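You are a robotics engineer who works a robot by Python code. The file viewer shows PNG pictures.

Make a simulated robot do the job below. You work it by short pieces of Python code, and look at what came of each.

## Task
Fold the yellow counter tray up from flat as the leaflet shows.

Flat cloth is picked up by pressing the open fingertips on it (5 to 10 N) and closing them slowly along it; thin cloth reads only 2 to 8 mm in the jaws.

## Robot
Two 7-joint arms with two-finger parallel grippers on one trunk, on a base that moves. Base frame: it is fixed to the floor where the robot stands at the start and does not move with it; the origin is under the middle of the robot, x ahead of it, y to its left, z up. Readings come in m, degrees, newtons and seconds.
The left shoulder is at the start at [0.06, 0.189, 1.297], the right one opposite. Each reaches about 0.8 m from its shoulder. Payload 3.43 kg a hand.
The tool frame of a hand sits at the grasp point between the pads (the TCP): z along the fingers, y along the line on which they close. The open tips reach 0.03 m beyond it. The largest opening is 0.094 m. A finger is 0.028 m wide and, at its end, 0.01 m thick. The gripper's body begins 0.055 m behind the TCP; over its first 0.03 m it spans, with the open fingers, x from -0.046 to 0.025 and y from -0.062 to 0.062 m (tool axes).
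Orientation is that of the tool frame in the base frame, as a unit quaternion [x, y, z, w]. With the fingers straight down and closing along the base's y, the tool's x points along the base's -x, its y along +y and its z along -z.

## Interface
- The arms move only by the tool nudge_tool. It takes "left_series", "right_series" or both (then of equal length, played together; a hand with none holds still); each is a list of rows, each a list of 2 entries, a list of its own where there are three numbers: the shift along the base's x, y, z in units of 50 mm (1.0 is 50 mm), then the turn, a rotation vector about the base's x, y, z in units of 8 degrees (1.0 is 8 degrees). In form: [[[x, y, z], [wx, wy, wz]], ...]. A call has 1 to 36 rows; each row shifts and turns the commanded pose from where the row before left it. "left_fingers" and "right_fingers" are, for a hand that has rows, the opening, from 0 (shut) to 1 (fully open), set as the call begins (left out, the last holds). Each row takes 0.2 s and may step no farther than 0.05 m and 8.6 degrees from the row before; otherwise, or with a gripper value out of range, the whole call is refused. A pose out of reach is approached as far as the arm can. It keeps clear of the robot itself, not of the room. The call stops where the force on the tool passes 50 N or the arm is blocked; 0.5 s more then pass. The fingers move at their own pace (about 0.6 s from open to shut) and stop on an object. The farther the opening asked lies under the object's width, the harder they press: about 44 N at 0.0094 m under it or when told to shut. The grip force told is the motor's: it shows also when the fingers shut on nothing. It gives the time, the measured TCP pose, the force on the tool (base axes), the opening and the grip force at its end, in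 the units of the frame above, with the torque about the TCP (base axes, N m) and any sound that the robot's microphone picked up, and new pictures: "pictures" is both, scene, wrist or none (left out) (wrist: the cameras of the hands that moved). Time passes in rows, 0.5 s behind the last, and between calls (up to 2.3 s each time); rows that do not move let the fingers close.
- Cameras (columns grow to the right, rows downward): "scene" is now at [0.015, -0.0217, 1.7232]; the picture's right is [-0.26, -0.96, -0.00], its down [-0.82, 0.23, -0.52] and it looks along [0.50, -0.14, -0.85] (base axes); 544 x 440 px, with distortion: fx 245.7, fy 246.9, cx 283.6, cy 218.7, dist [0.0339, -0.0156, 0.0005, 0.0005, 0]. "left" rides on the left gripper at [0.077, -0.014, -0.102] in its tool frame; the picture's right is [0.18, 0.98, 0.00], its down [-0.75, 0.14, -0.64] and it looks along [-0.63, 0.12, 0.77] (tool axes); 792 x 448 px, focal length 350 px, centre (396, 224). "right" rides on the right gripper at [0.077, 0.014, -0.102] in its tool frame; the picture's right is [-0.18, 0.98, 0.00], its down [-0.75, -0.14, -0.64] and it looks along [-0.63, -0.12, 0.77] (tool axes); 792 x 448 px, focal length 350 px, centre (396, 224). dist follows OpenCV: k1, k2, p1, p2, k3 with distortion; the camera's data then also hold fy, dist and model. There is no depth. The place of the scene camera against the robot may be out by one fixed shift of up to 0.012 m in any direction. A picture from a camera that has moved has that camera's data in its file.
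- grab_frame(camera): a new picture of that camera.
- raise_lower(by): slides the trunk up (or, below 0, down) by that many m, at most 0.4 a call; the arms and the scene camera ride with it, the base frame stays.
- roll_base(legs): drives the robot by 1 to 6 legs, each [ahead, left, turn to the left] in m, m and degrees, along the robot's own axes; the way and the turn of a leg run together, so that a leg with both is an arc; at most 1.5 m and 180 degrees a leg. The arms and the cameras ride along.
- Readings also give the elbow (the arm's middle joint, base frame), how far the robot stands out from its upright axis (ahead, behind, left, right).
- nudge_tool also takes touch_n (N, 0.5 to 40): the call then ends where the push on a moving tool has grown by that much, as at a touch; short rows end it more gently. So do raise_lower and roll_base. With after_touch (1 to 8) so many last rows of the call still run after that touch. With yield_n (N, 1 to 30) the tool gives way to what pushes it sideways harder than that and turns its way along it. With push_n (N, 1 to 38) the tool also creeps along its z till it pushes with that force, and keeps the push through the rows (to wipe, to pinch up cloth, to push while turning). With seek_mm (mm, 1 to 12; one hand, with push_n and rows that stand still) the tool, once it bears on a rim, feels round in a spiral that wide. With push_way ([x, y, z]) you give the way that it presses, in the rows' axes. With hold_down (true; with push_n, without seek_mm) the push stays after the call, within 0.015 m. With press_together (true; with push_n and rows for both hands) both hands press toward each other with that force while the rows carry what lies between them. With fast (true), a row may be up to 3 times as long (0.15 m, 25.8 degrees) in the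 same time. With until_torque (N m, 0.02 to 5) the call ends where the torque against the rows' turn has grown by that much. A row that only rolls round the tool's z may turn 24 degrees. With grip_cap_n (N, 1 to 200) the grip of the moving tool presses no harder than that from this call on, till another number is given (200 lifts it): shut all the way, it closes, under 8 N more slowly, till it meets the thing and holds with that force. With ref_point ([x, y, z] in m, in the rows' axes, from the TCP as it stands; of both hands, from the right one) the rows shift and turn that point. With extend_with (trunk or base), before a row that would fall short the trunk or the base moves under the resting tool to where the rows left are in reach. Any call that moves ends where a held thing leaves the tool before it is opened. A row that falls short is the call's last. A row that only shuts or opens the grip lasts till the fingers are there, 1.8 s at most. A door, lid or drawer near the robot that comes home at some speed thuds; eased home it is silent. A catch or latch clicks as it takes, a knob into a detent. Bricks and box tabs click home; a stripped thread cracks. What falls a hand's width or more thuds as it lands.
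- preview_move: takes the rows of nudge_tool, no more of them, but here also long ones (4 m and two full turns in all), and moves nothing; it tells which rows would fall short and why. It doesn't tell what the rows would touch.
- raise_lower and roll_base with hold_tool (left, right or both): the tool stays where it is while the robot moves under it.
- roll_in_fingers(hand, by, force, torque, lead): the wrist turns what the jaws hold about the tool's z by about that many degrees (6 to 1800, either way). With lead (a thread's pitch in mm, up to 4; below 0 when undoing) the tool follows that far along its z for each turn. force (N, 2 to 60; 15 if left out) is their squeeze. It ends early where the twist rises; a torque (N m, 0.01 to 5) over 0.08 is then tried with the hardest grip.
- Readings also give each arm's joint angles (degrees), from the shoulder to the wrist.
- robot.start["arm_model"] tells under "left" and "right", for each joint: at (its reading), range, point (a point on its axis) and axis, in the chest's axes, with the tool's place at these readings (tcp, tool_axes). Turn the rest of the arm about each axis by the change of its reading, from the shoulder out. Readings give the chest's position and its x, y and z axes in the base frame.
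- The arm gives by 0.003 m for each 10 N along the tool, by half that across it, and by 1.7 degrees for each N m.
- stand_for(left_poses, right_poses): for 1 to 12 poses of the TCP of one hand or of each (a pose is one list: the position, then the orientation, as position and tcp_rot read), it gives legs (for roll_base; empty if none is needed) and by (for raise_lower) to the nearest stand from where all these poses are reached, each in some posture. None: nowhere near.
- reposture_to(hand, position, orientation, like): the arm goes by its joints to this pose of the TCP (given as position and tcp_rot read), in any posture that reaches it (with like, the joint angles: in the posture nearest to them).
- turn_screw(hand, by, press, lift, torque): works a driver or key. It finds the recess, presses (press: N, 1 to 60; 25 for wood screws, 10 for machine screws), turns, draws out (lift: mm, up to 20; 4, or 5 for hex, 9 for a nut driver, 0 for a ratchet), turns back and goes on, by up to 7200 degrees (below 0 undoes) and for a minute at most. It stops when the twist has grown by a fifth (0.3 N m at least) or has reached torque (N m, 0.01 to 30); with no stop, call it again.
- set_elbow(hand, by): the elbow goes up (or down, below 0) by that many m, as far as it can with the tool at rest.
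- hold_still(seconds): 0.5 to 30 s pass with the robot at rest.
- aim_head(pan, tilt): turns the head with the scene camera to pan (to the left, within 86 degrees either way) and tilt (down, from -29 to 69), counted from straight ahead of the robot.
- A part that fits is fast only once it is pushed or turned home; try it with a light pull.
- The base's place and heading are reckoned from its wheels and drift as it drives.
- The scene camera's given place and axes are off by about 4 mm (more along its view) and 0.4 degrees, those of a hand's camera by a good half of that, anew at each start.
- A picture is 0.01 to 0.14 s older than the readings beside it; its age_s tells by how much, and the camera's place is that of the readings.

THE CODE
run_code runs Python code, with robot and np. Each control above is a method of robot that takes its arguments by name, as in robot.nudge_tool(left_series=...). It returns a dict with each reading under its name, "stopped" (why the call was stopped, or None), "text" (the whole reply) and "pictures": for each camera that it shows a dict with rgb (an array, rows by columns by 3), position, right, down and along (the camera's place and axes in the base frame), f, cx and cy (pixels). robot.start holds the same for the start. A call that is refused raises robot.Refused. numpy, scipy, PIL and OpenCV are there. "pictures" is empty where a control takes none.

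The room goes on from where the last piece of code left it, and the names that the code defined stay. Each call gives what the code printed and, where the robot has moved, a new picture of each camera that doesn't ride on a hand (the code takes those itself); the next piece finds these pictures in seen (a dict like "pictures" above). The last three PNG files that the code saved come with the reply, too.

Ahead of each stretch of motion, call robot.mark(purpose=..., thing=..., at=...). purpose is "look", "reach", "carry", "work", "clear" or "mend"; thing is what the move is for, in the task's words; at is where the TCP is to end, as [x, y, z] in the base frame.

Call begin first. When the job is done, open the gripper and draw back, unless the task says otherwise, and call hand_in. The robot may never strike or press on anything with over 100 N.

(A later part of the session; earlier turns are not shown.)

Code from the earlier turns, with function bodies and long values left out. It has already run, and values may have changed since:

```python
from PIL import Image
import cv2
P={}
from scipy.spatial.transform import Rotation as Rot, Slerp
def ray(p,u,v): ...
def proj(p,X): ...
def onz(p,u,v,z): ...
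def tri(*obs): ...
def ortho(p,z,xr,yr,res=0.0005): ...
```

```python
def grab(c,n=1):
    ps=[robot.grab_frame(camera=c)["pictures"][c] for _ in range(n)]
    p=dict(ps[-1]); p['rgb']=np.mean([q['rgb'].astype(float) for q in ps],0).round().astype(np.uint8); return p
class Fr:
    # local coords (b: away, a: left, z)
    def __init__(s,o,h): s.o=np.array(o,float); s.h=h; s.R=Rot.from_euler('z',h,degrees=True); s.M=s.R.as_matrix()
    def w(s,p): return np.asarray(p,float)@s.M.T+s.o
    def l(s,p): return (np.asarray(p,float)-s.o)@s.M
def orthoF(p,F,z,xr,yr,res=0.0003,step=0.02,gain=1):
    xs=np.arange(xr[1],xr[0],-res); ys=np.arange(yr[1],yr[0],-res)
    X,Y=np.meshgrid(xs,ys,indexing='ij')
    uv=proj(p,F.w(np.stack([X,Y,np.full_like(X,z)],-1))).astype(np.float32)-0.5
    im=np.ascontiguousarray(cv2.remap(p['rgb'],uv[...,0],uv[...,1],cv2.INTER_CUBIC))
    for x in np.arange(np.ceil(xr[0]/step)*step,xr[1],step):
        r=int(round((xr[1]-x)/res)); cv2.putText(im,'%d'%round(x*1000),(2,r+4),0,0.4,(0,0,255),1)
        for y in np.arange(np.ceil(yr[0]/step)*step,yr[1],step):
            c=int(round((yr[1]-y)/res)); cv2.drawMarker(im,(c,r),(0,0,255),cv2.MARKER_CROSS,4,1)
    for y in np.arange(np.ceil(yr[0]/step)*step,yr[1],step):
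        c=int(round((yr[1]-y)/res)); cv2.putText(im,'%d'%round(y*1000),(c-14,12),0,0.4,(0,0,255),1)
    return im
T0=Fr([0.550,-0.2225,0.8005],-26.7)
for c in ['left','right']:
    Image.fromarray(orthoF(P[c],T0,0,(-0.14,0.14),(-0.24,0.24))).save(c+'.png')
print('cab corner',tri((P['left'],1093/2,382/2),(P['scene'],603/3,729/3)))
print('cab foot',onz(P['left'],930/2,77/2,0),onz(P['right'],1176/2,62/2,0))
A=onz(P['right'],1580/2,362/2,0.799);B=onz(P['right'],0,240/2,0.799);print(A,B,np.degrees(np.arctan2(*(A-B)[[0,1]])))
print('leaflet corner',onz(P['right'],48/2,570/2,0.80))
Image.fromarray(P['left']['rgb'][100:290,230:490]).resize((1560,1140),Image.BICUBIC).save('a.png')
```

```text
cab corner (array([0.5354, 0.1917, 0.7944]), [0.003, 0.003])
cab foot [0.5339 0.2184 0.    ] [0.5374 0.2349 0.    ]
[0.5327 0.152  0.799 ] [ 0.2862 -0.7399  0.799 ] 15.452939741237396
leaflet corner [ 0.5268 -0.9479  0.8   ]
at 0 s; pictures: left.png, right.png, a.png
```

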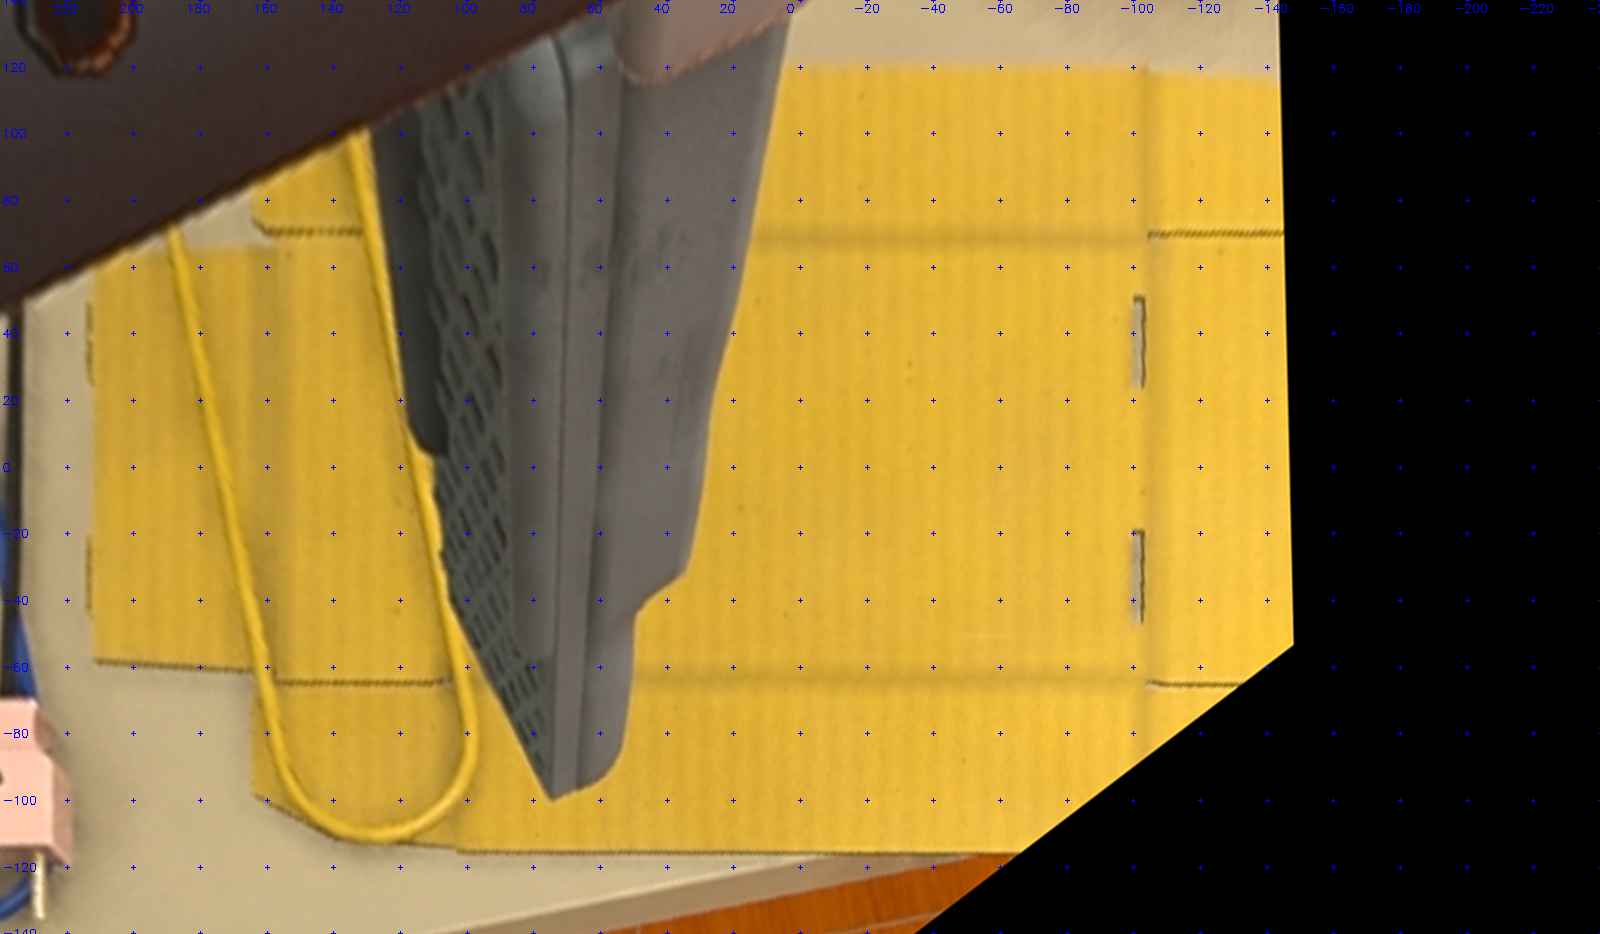

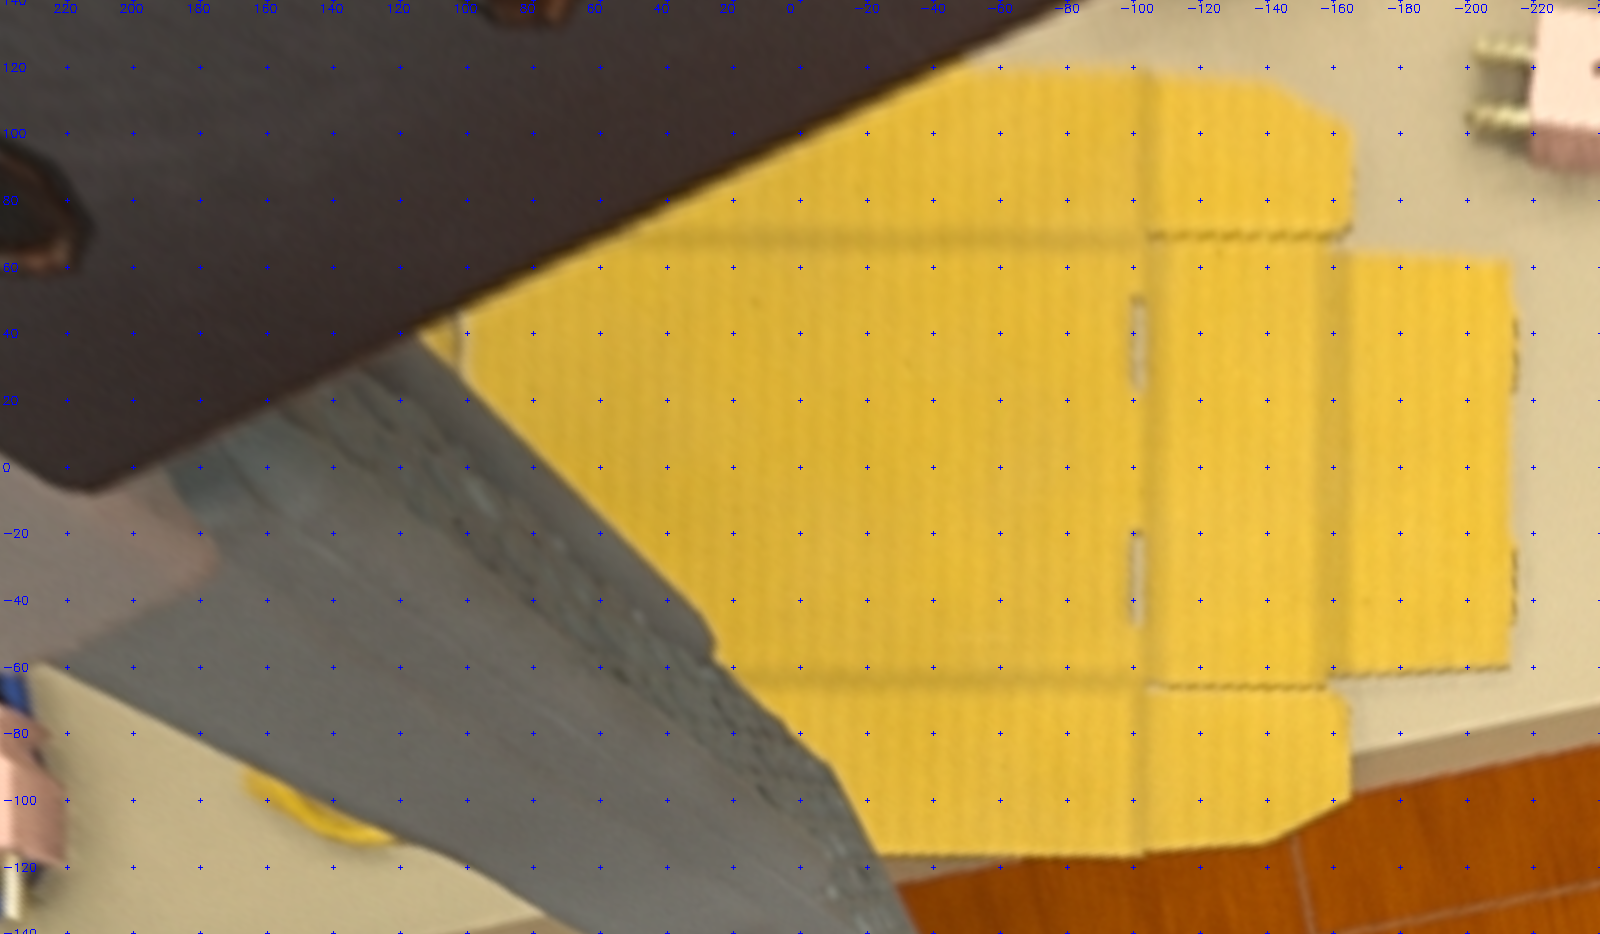

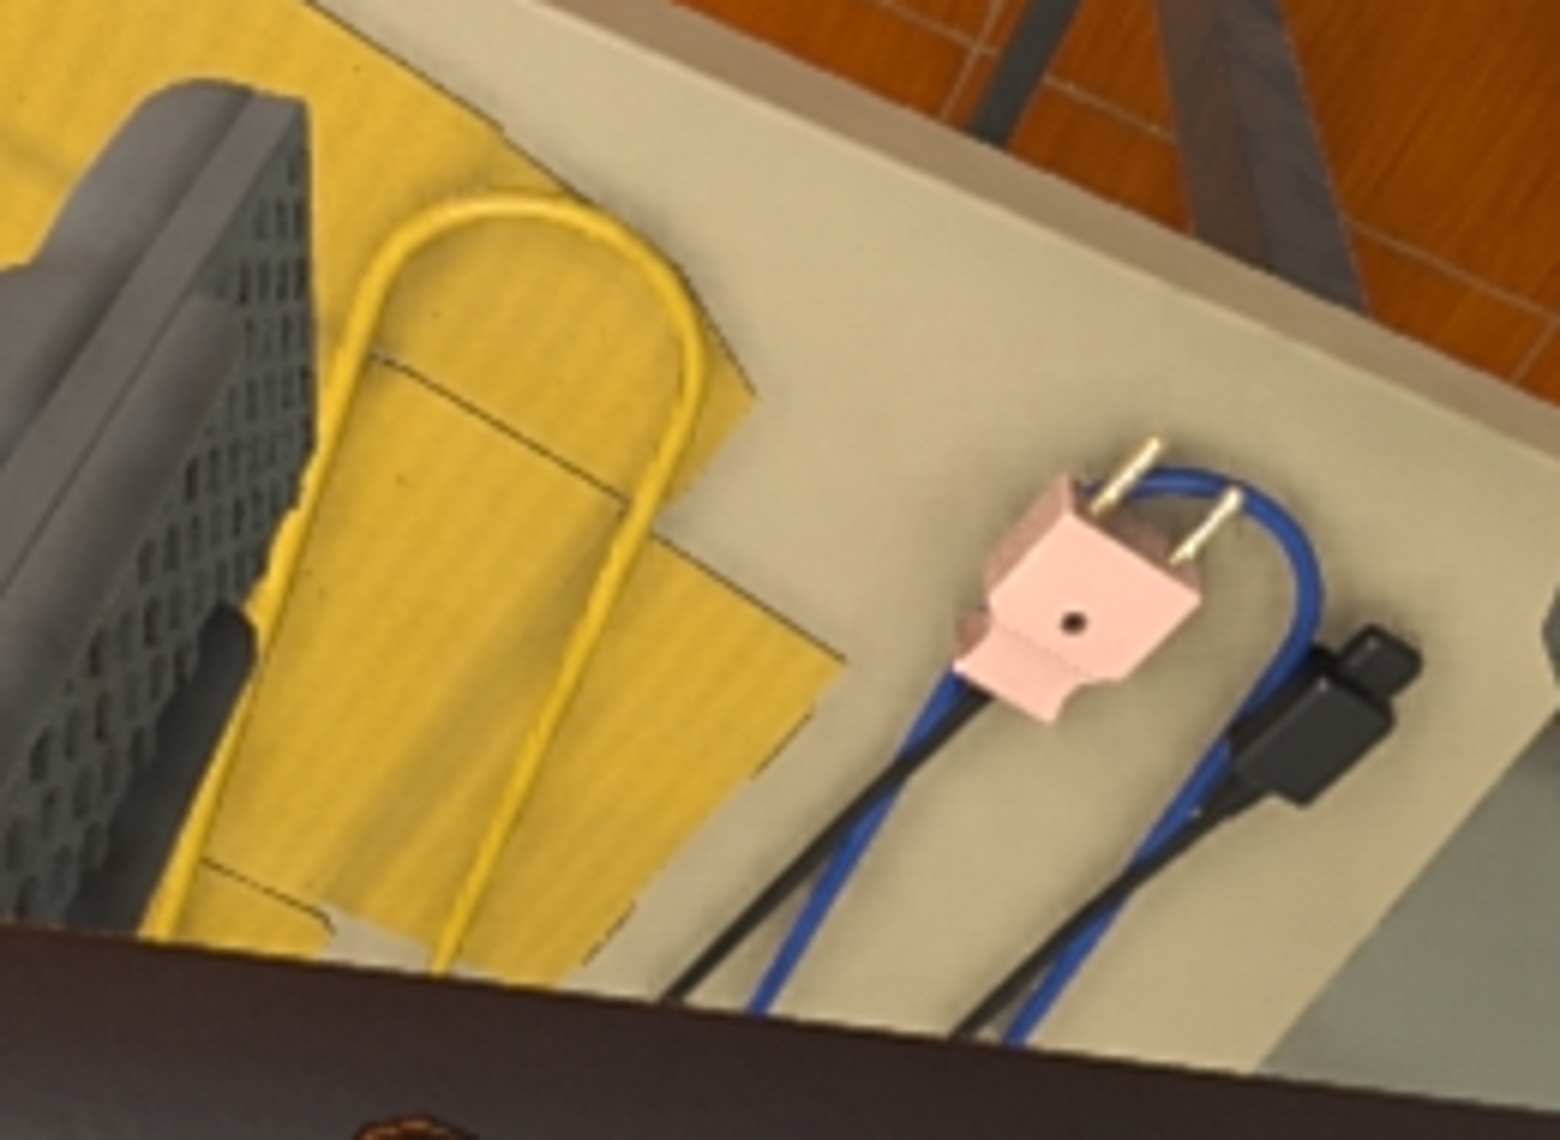

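```python
from scipy.optimize import least_squares
AM=robot.start['arm_model']
def fk(h,q,links=False):
    m=AM[h]; Rm=np.eye(3); t=np.zeros(3); pts=[]
    for i in range(7):
        ax=np.array(m['axis'][i]); pt=np.array(m['point'][i])
        pts.append(Rm@pt+t)
        Ri=Rot.from_rotvec(ax/np.linalg.norm(ax)*np.radians(q[i]-m['at'][i])).as_matrix()
        t=t+Rm@(pt-Ri@pt); Rm=Rm@Ri
    out=(Rm@np.array(m['tcp'])+t, Rm@np.array(m['tool_axes']).T)
    return out+(pts,) if links else out
def ik(h,p,R,q0=None):
    m=AM[h]; lo,hi=np.array(m['range']).T; q0=np.array(m['at'] if q0 is None else q0,float)
    def f(q):
        a,b=fk(h,q); return np.r_[(a-p)*1000,Rot.from_matrix(b@R.as_matrix().T).as_rotvec()*200,(q-q0)*0.003]
    s=least_squares(f,np.clip(q0,lo+1,hi-1),bounds=(lo,hi)); return s.x,np.linalg.norm(s.fun[:6])
DOWN=Rot.from_quat([0,1,0,0])
def ori(yaw=0,lb=0,la=0):
    # fingers down, yawed; then the hand's body leans toward +b by lb and toward +a by la (local frame)
    return Rot.from_euler('x',-la,degrees=True)*Rot.from_euler('y',lb,degrees=True)*Rot.from_euler('z',yaw,degrees=True)*DOWN
tests={'far R':('right',[0.09,-0.02,0.03],ori(90,12)),'far R2':('right',[0.08,-0.02,0.06],ori(90,25)),
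'near R':('right',[-0.11,-0.02,0.03],ori(90,-30)),'near R45':('right',[-0.11,-0.02,0.03],ori(90,-45)),'endR':('right',[0,-0.2,0.03],ori(0,0,-35)),'endR in':('right',[0,-0.08,0.04],ori(0,0,25)),
'hold L':('left',[0,0.08,0.03],ori(-90,0,25)),'endL':('left',[0,0.2,0.03],ori(0,0,35))}
for D in (0.34,0.38,0.42):
  for zc in (1.298,1.38):
    print(D,zc)
    for k,(h,p,R) in tests.items():
        q,e=ik(h,np.array(p)+[D,0,0.8-zc],R); print('  ',k,q.round(0),round(e,1))
```

```text
0.34 1.298
   far R [-22.  84.  12.  63.   8.  34. -75.] 0.0
   far R2 [-21.  87.   7.  57.  11.  54. -78.] 0.0
   near R [-68.  71.  41.  98.  38. -49. -53.] 0.0
   near R45 [-81.  80.  37.  95.  56. -57. -52.] 0.0
   endR [ 25.  65.  50.  65.  65.  35. -89.] 0.0
   endR in [-35.  81.   7.  95. 121. -24. -86.] 0.0
   hold L [ -5.  69.  34.  87. -66. -27. -22.] 0.0
   endL [ 24.  58.  66.  49.  58.  38. -81.] 0.0
0.34 1.38
   far R [-22. 106.   3.  45.   7.  39. -74.] 0.0
   far R2 [ -19.  111.  -12.   51. -164.  -53.   98.] 19.2
   near R [-68.  90.  33.  84.  39. -47. -55.] 0.0
   near R45 [-81.  99.  28.  80.  59. -55. -56.] 0.0
   endR [ 25.  88.  37.  54.  64.  36. -88.] 0.0
   endR in [-35.  97.   5.  78. 125. -25. -91.] 0.0
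   hold L [ -5.  88.  27.  74. -68. -27. -19.] 0.0
   endL [ 24.  83.  52.  38.  58.  38. -80.] 0.0
0.38 1.298
   far R [-20.  92.   5.  52.   6.  43. -75.] 0.0
   far R2 [-19.  98. -12.  60.  10.  55. -78.] 13.3
   near R [-57.  70.  40.  96.  34. -49. -61.] 0.0
   near R45 [-68.  78.  38.  93.  49. -61. -59.] 0.0
   endR [ 22.  71.  39.  65.  62.  37. -82.] 0.0
   endR in [ -31.   82.    6.   87.  130.  -28. -100.] 0.0
   hold L [ -4.  74.  23.  87. -78. -25.  -9.] 0.0
   endL [ 22.  65.  54.  51.  57.  40. -75.] 0.0
0.38 1.38
   far R [-20. 124. -12.  24.   5.  55. -73.] 3.1
   far R2 [-19. 113. -12.  42.   9.  55. -77.] 24.2
   near R [-57.  90.  32.  82.  35. -47. -63.] 0.0
   near R45 [-68.  98.  29.  78.  51. -58. -62.] 0.0
   endR [  22.  103.    3.   70. -116.  -36.   95.] 0.0
   endR in [ -31.   99.    3.   70.  133.  -30. -104.] 0.0
   hold L [ -4.  93.  17.  72. -82. -25.  -4.] 0.0
   endL [ 22.  89.  40.  40.  55.  40. -74.] 0.0
0.42 1.298
   far R [-19. 108. -12.  41.   5.  55. -74.] 2.2
   far R2 [-18.  99. -12.  55.   9.  55. -78.] 31.3
   near R [-48.  70.  37.  94.  31. -47. -68.] 0.0
   near R45 [-58.  78.  38.  90.  43. -62. -65.] 0.0
   endR [ 20.  78.  28.  63.  57.  40. -74.] 0.0
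   endR in [ -28.   84.    5.   78.  137.  -33. -111.] 0.0
   hold L [ -4.  80.  14.  84. -93. -25.   8.] 0.0
   endL [ 19.  72.  42.  51.  54.  42. -69.] 0.0
0.42 1.38
   far R [-19. 125. -12.  20.   5.  55. -74.] 25.5
   far R2 [-18. 114. -12.  37.   9.  55. -77.] 43.7
   near R [-48.  90.  30.  80.  32. -45. -69.] 0.0
   near R45 [-58.  97.  28.  76.  44. -59. -69.] 0.0
   endR [ 20. 101.  15.  50.  54.  42. -70.] 0.0
   endR in [ -28.  102.    1.   60.  140.  -36. -115.] 0.0
   hold L [ -4.  98.   8.  68. -99. -25.  14.] 0.0
   endL [ 19.  96.  27.  40.  52.  43. -66.] 0.0
at 0 s; pictures: none, as the robot has not moved
```

```python
for D in (0.34,0.37):
    for k,(h,p,R) in tests.items():
        r=robot.stand_for(**{h+'_poses':[list(np.array(p)+[D,0,0.8])+list(R.as_quat())]})
        print(D,k,r['text'].replace('\n',' | ')[:200])
```

```text
0.34 far R legs: [[0.0, 0.0, 15.0]] | by: 0.0
0.34 far R2 legs: [[0.0, 0.0, 15.0]] | by: -0.1
0.34 near R legs: [[-0.075, 0.0, 0.0]] | by: 0.0
0.34 near R45 legs: [[-0.075, 0.075, 0.0]] | by: 0.0
0.34 endR legs: [] | by: 0.0
0.34 endR in legs: [[0.0, -0.075, 0.0]] | by: 0.0
0.34 hold L legs: [] | by: 0.0
0.34 endL legs: [] | by: 0.0
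0.37 far R legs: [] | by: -0.2
0.37 far R2 legs: [[0.0, 0.0, 15.0]] | by: -0.1
0.37 near R legs: [[-0.075, 0.0, 0.0]] | by: 0.0
0.37 near R45 legs: [[-0.075, 0.0, 0.0]] | by: 0.0
0.37 endR legs: [] | by: 0.0
0.37 endR in legs: [[0.0, 0.0, 15.0]] | by: 0.0
0.37 hold L legs: [] | by: 0.0
0.37 endL legs: [] | by: 0.0
at 0 s; pictures: scene
```

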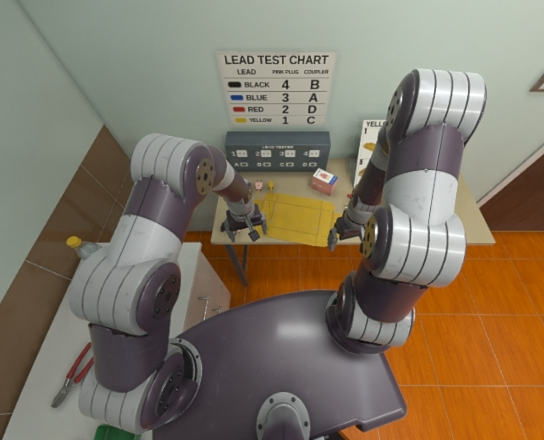

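```python
S=dict(robot.start)
def pose(h): return np.array(S[h+'_position'],float),Rot.from_quat(S[h+'_tcp_rot'])
def torows(ps):
    return [[list(map(float,(b[0]-a[0])/0.05)),list(map(float,np.degrees((b[1]*a[1].inv()).as_rotvec())/8))] for a,b in zip(ps[:-1],ps[1:])]
for D in (0.35,0.38):
    for k in ['far R','far R2','near R','near R45','endR in']:
        h,p,R=tests[k]
        L=(np.array([D,0.09,0.83]),ori(-90,0,25))
        r=robot.preview_move(left_series=torows([pose('left'),L,L]),right_series=torows([pose('right'),pose('right'),(np.array(p)+[D,0,0.8],R)]))
        print(D,k,r['text'].replace('\n',' | ')[:600])
```

```text
0.35 far R every row is in reach
0.35 far R2 every row is in reach
0.35 near R right hand would fall short: row 2 (row 2: the arm would meet the robot's body; short by 0.156 m and 40.0 degrees; the last pose is in reach with the trunk moved by -0.4 m; with extend_with the robot looks for a place from which the rows are in reach)
0.35 near R45 right hand would fall short: row 2 (row 2: the arm would meet the robot's body; short by 0.205 m and 55.0 degrees; the last pose is in reach with the trunk moved by -0.4 m; with extend_with the robot looks for a place from which the rows are in reach)
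0.35 endR in every row is in reach
0.38 far R every row is in reach
0.38 far R2 right hand would fall short: row 2 (row 2: joint 6 at its end (1 is at the shoulder); short by 0.022 m and 5.0 degrees; no clear posture reaches the last pose from here; it does with the base 0.071 m ahead and 0.071 to the left and the trunk moved by -0.15; it does with the tool turned by [27.0, 0.0, -13.0] degrees about the base axes; with extend_with the robot looks for a place from which the rows are in reach)
0.38 near R right hand would fall short: row 2 (row 2: the arm would meet the robot's body; short by 0.081 m and 21.0 degrees; the last pose is in reach with the trunk moved by -0.25 m; with extend_with the robot looks for a place from which the rows are in reach)
0.38 near R45 right hand would fall short: row 2 (row 2: the arm would meet the robot's body; short by 0.176 m and 48.0 degrees; the last pose is in reach with the trunk moved by -0.35 m; with extend_with the robot looks for a place from which the rows are in reach)
0.38 endR in every row is in reach
at 0 s; pictures: scene
```

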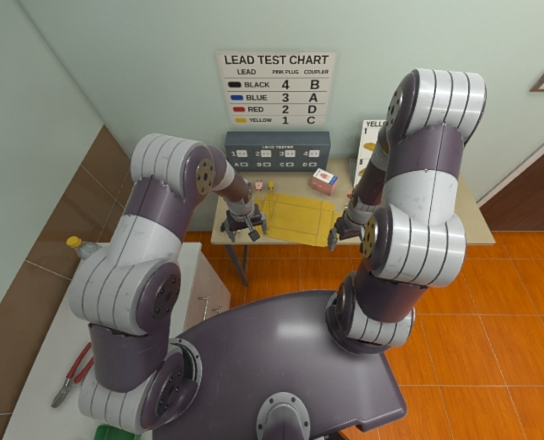

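```python
def pv(L,Rr):
    r=robot.preview_move(left_series=torows([pose('left'),L,L]),right_series=torows([pose('right'),pose('right'),Rr]))
    t=r['text']
    return 'ok' if 'every row' in t else t[t.find('(')+8:t.find('degrees')].replace('the arm would meet the ','').replace(' (1 is at the shoulder)','')
for D in (0.38,0.41):
  for dz in (0,0.1,0.2):
    L=(np.array([D,0.09,0.83+dz]),ori(-90,0,25)); print(D,dz)
    for k,p,R in [('n10',[-0.10,-0.05,0.03],ori(90,-10)),('n20',[-0.10,-0.05,0.03],ori(90,-20)),('n20s',[-0.10,-0.05,0.03],ori(90,-20,-20)),('f8',[0.09,-0.04,0.03],ori(90,8)),('f20',[0.08,-0.04,0.06],ori(90,20))]:
        print('   ',k,pv(L,(np.array(p)+[D,0,0.8+dz],R)))
```

```text
0.38 0
    n10 ok
    n20 ok
    n20s joint 3, 7 at its end; short by 0.207 m and 55.0 
    f8 ok
    f20 ok
0.38 0.1
    n10 ok
    n20 ok
    n20s joint 2, 7 at its end; short by 0.155 m and 49.0 
    f8 ok
    f20 ok
0.38 0.2
    n10 ok
    n20 ok
    n20s joint 2, 7 at its end; short by 0.129 m and 46.0 
    f8 ok
    f20 joint 6 at its end; short by 0.019 m and 6.0 
0.41 0
    n10 ok
    n20 ok
    n20s ok
    f8 ok
    f20 joint 6 at its end; short by 0.016 m and 4.0 
0.41 0.1
    n10 ok
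    n20 ok
    n20s joint 2, 7 at its end; short by 0.137 m and 44.0 
    f8 ok
    f20 joint 6 at its end; short by 0.017 m and 5.0 
0.41 0.2
    n10 ok
    n20 ok
    n20s joint 2, 7 at its end; short by 0.106 m and 39.0 
    f8 ok
    f20 joint 6 at its end; short by 0.044 m and 12.0
at 0 s; pictures: scene
```

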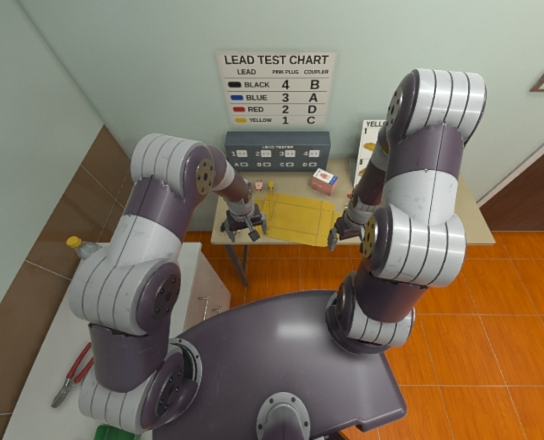

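```python
robot.mark(purpose="reach",thing="yellow counter tray",at=[0.232,-0.565,1.064])
r=robot.roll_base(legs=[[0.1467,-0.1432,-26.5]]); S.update(r); print(r['text'])
P1={c:grab(c,3) for c in ['scene','left','right']}
def show(p,name,s=2,rot=True,crop=None):
    a=p['rgb']
    if crop: a=a[crop[1]:crop[3],crop[0]:crop[2]]
    im=Image.fromarray(a).resize((int(a.shape[1]*s),int(a.shape[0]*s)),Image.BICUBIC); im.save(name+'.png')
show(P1['left'],'left');show(P1['right'],'right');show(P1['scene'],'scene',3)
```

```text
time: 2.2
left_position: [0.4782, -0.368, 1.0299]
left_tcp_rot: [0.224, 0.975, 0.002, -0.001]
left_force: [0.1, -0.5, 0.0]
left_torque: [0.03, 0.01, 0.02]
left_gripper_width: 0.094
left_gripper_force: 0.1
left_joint angles: [-29.4, 39.6, 21.4, 93.4, -0.1, 25.7, 29.5]
left_elbow: [0.3924, -0.2419, 1.467]
right_position: [0.2374, -0.5692, 1.0623]
right_tcp_rot: [0.226, 0.974, 0.003, -0.001]
right_force: [-1.0, 0.2, 0.2]
right_torque: [0.02, 0.01, -0.01]
right_gripper_width: 0.0939
right_gripper_force: 0.0
right_joint angles: [25.5, 16.3, 30.1, 126.5, 0.3, 7.2, -25.8]
right_elbow: [0.1926, -0.5136, 1.5376]
trunk travel left (down, up): [-0.869, 0.121]
robot x, y, heading: [0.1085, -0.1751, -25.9]
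stands out: [0.469, 0.265, 0.276, 0.361]
chest position: [0.1107, -0.1776, 1.2959]
chest axes: [[0.8984, -0.4393, -0.0024], [0.4393, 0.8984, 0.0022], [0.0012, -0.003, 1.0]]
head pan, tilt: [-15.3, 58.5]
at 2 s; pictures: scene, left.png, right.png, scene.png
```

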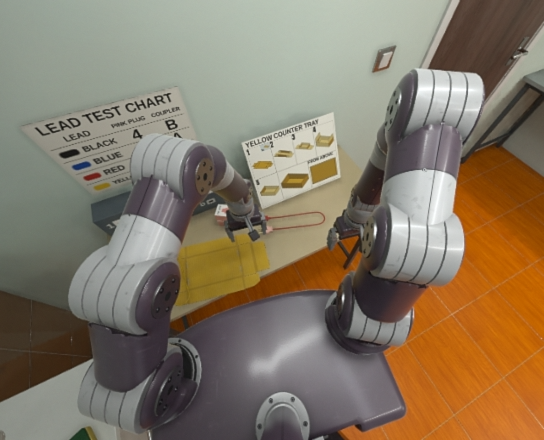

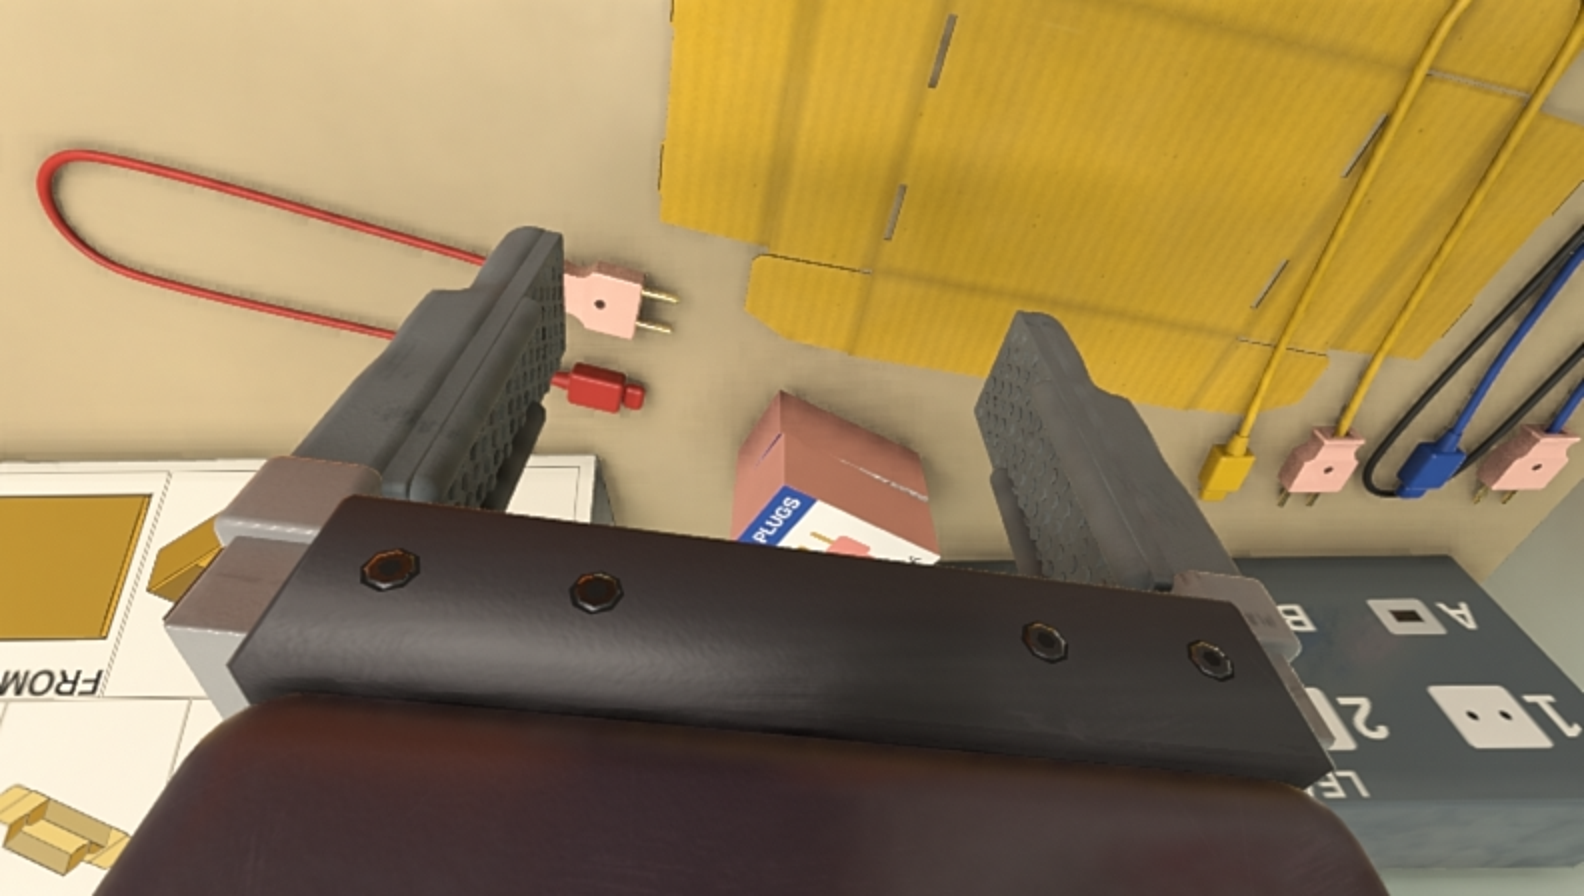

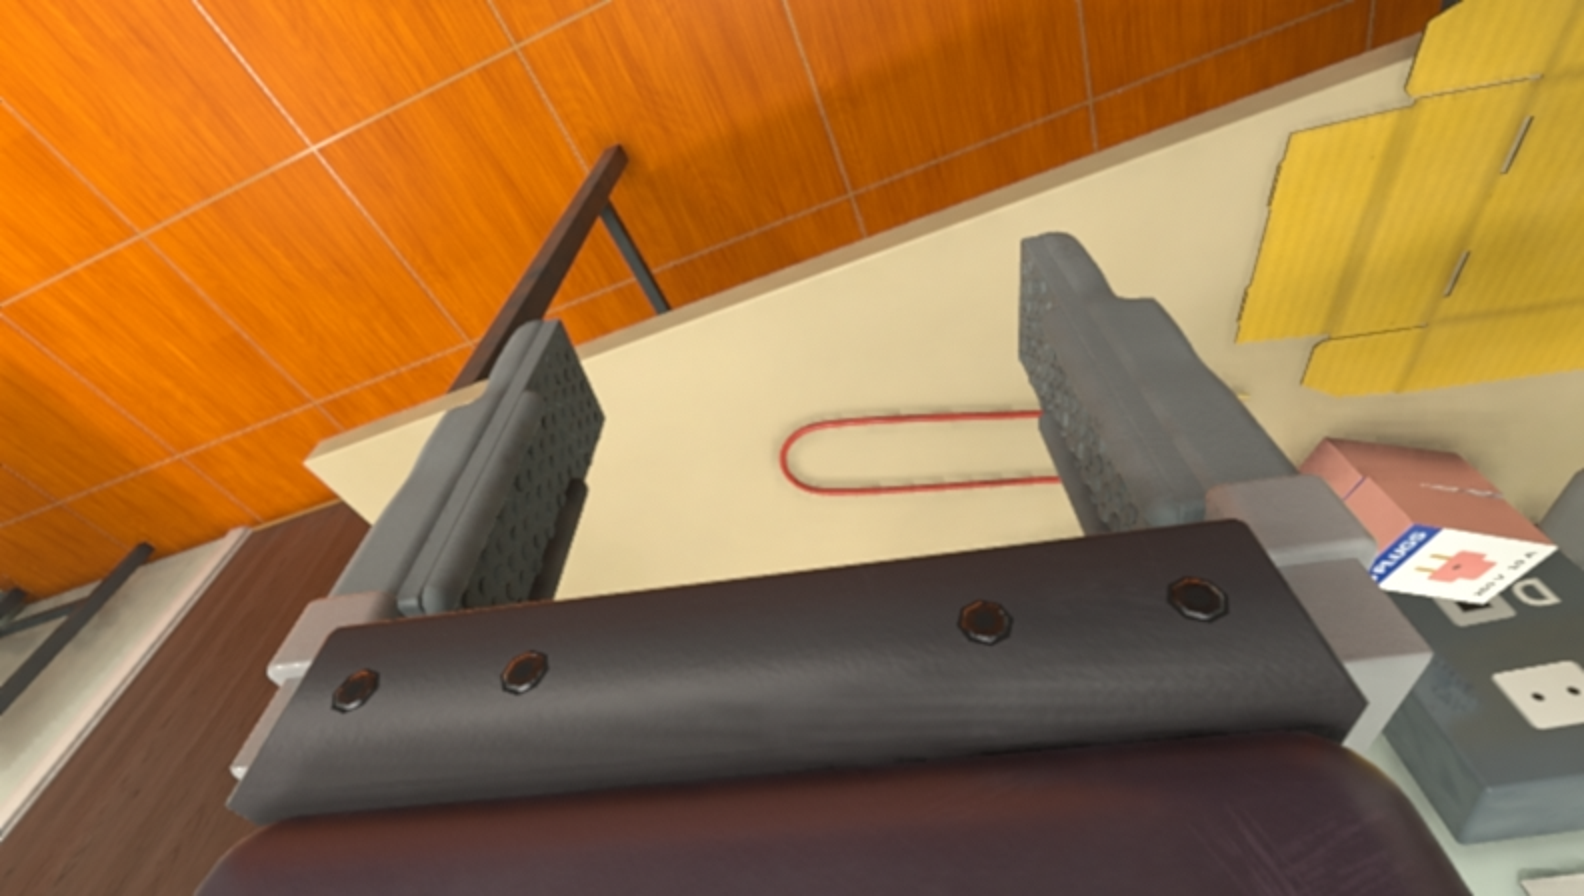

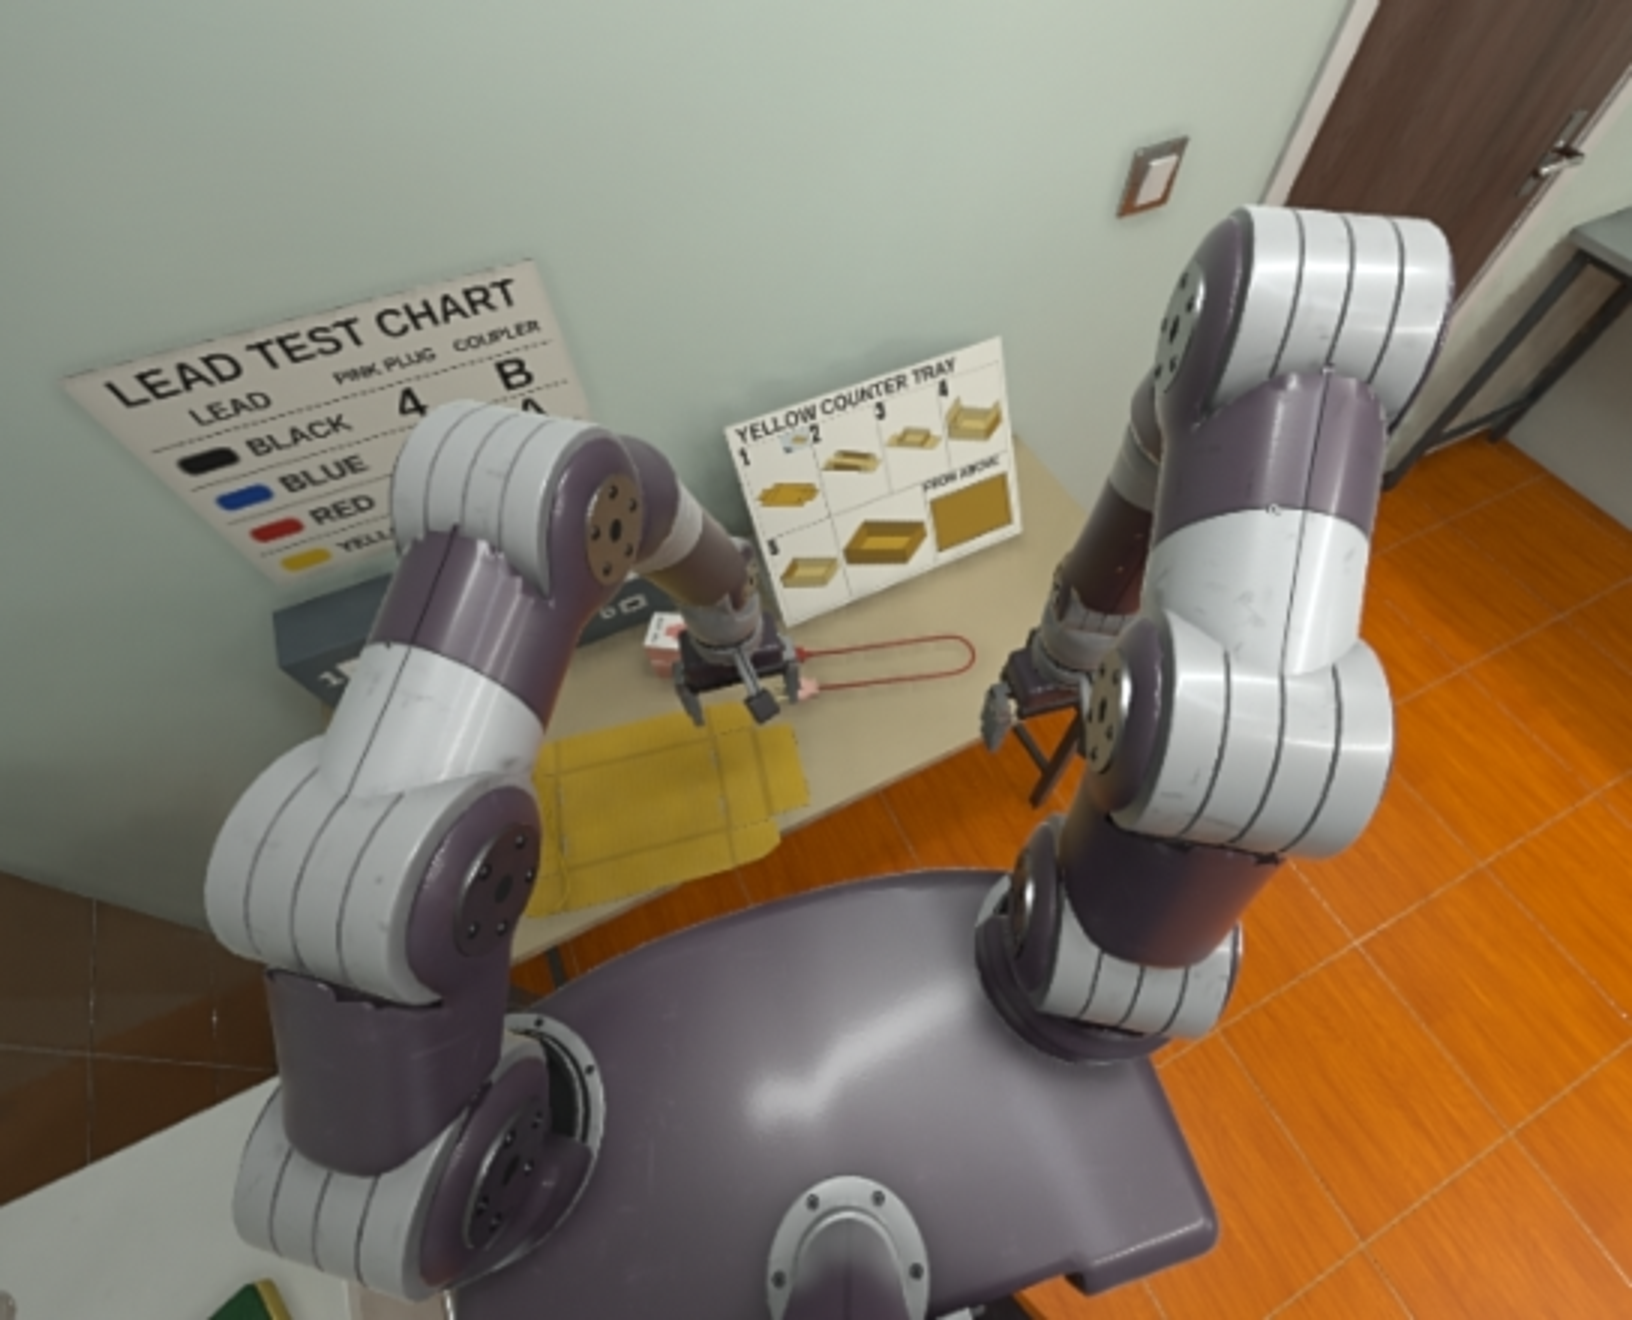

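```python
ps=grab('scene',10)
show(ps,'a',12,crop=(232,104,350,214))
for c in ['left','right']:
    Image.fromarray(orthoF(P1[c],T0,0,(-0.14,0.22),(-0.36,0.24),0.0004)).save(c+'.png')
print(tri((P1['left'],943/2,51/2),(P1['right'],1517/2,145/2)))
print(tri((P1['left'],896/2,212/2),(P1['right'],1457/2,274/2)))
print(tri((P1['left'],662/2,220/2),(P1['right'],1238/2,342/2)))
print('carton',tri((P1['left'],941/2,556/2),(P1['right'],1557/2,549/2)),tri((P1['left'],786/2,486/2),(P1['right'],1415/2,525/2)))
print('red loop',tri((P1['left'],45/2,185/2),(P1['right'],785/2,458/2)))
```

```text
(array([ 0.475 , -0.2992,  0.8036]), [0.0013, 0.0013])
(array([ 0.5372, -0.3303,  0.8038]), [0.001, 0.001])
(array([ 0.5111, -0.4399,  0.8027]), [0.001, 0.001])
carton (array([ 0.6953, -0.3444,  0.8846]), [0.0004, 0.0004]) (array([ 0.6234, -0.4094,  0.8843]), [0.0005, 0.0005])
red loop (array([ 0.4193, -0.7102,  0.8046]), [0.0005, 0.0005])
at 2 s; pictures: a.png, left.png, right.png
```

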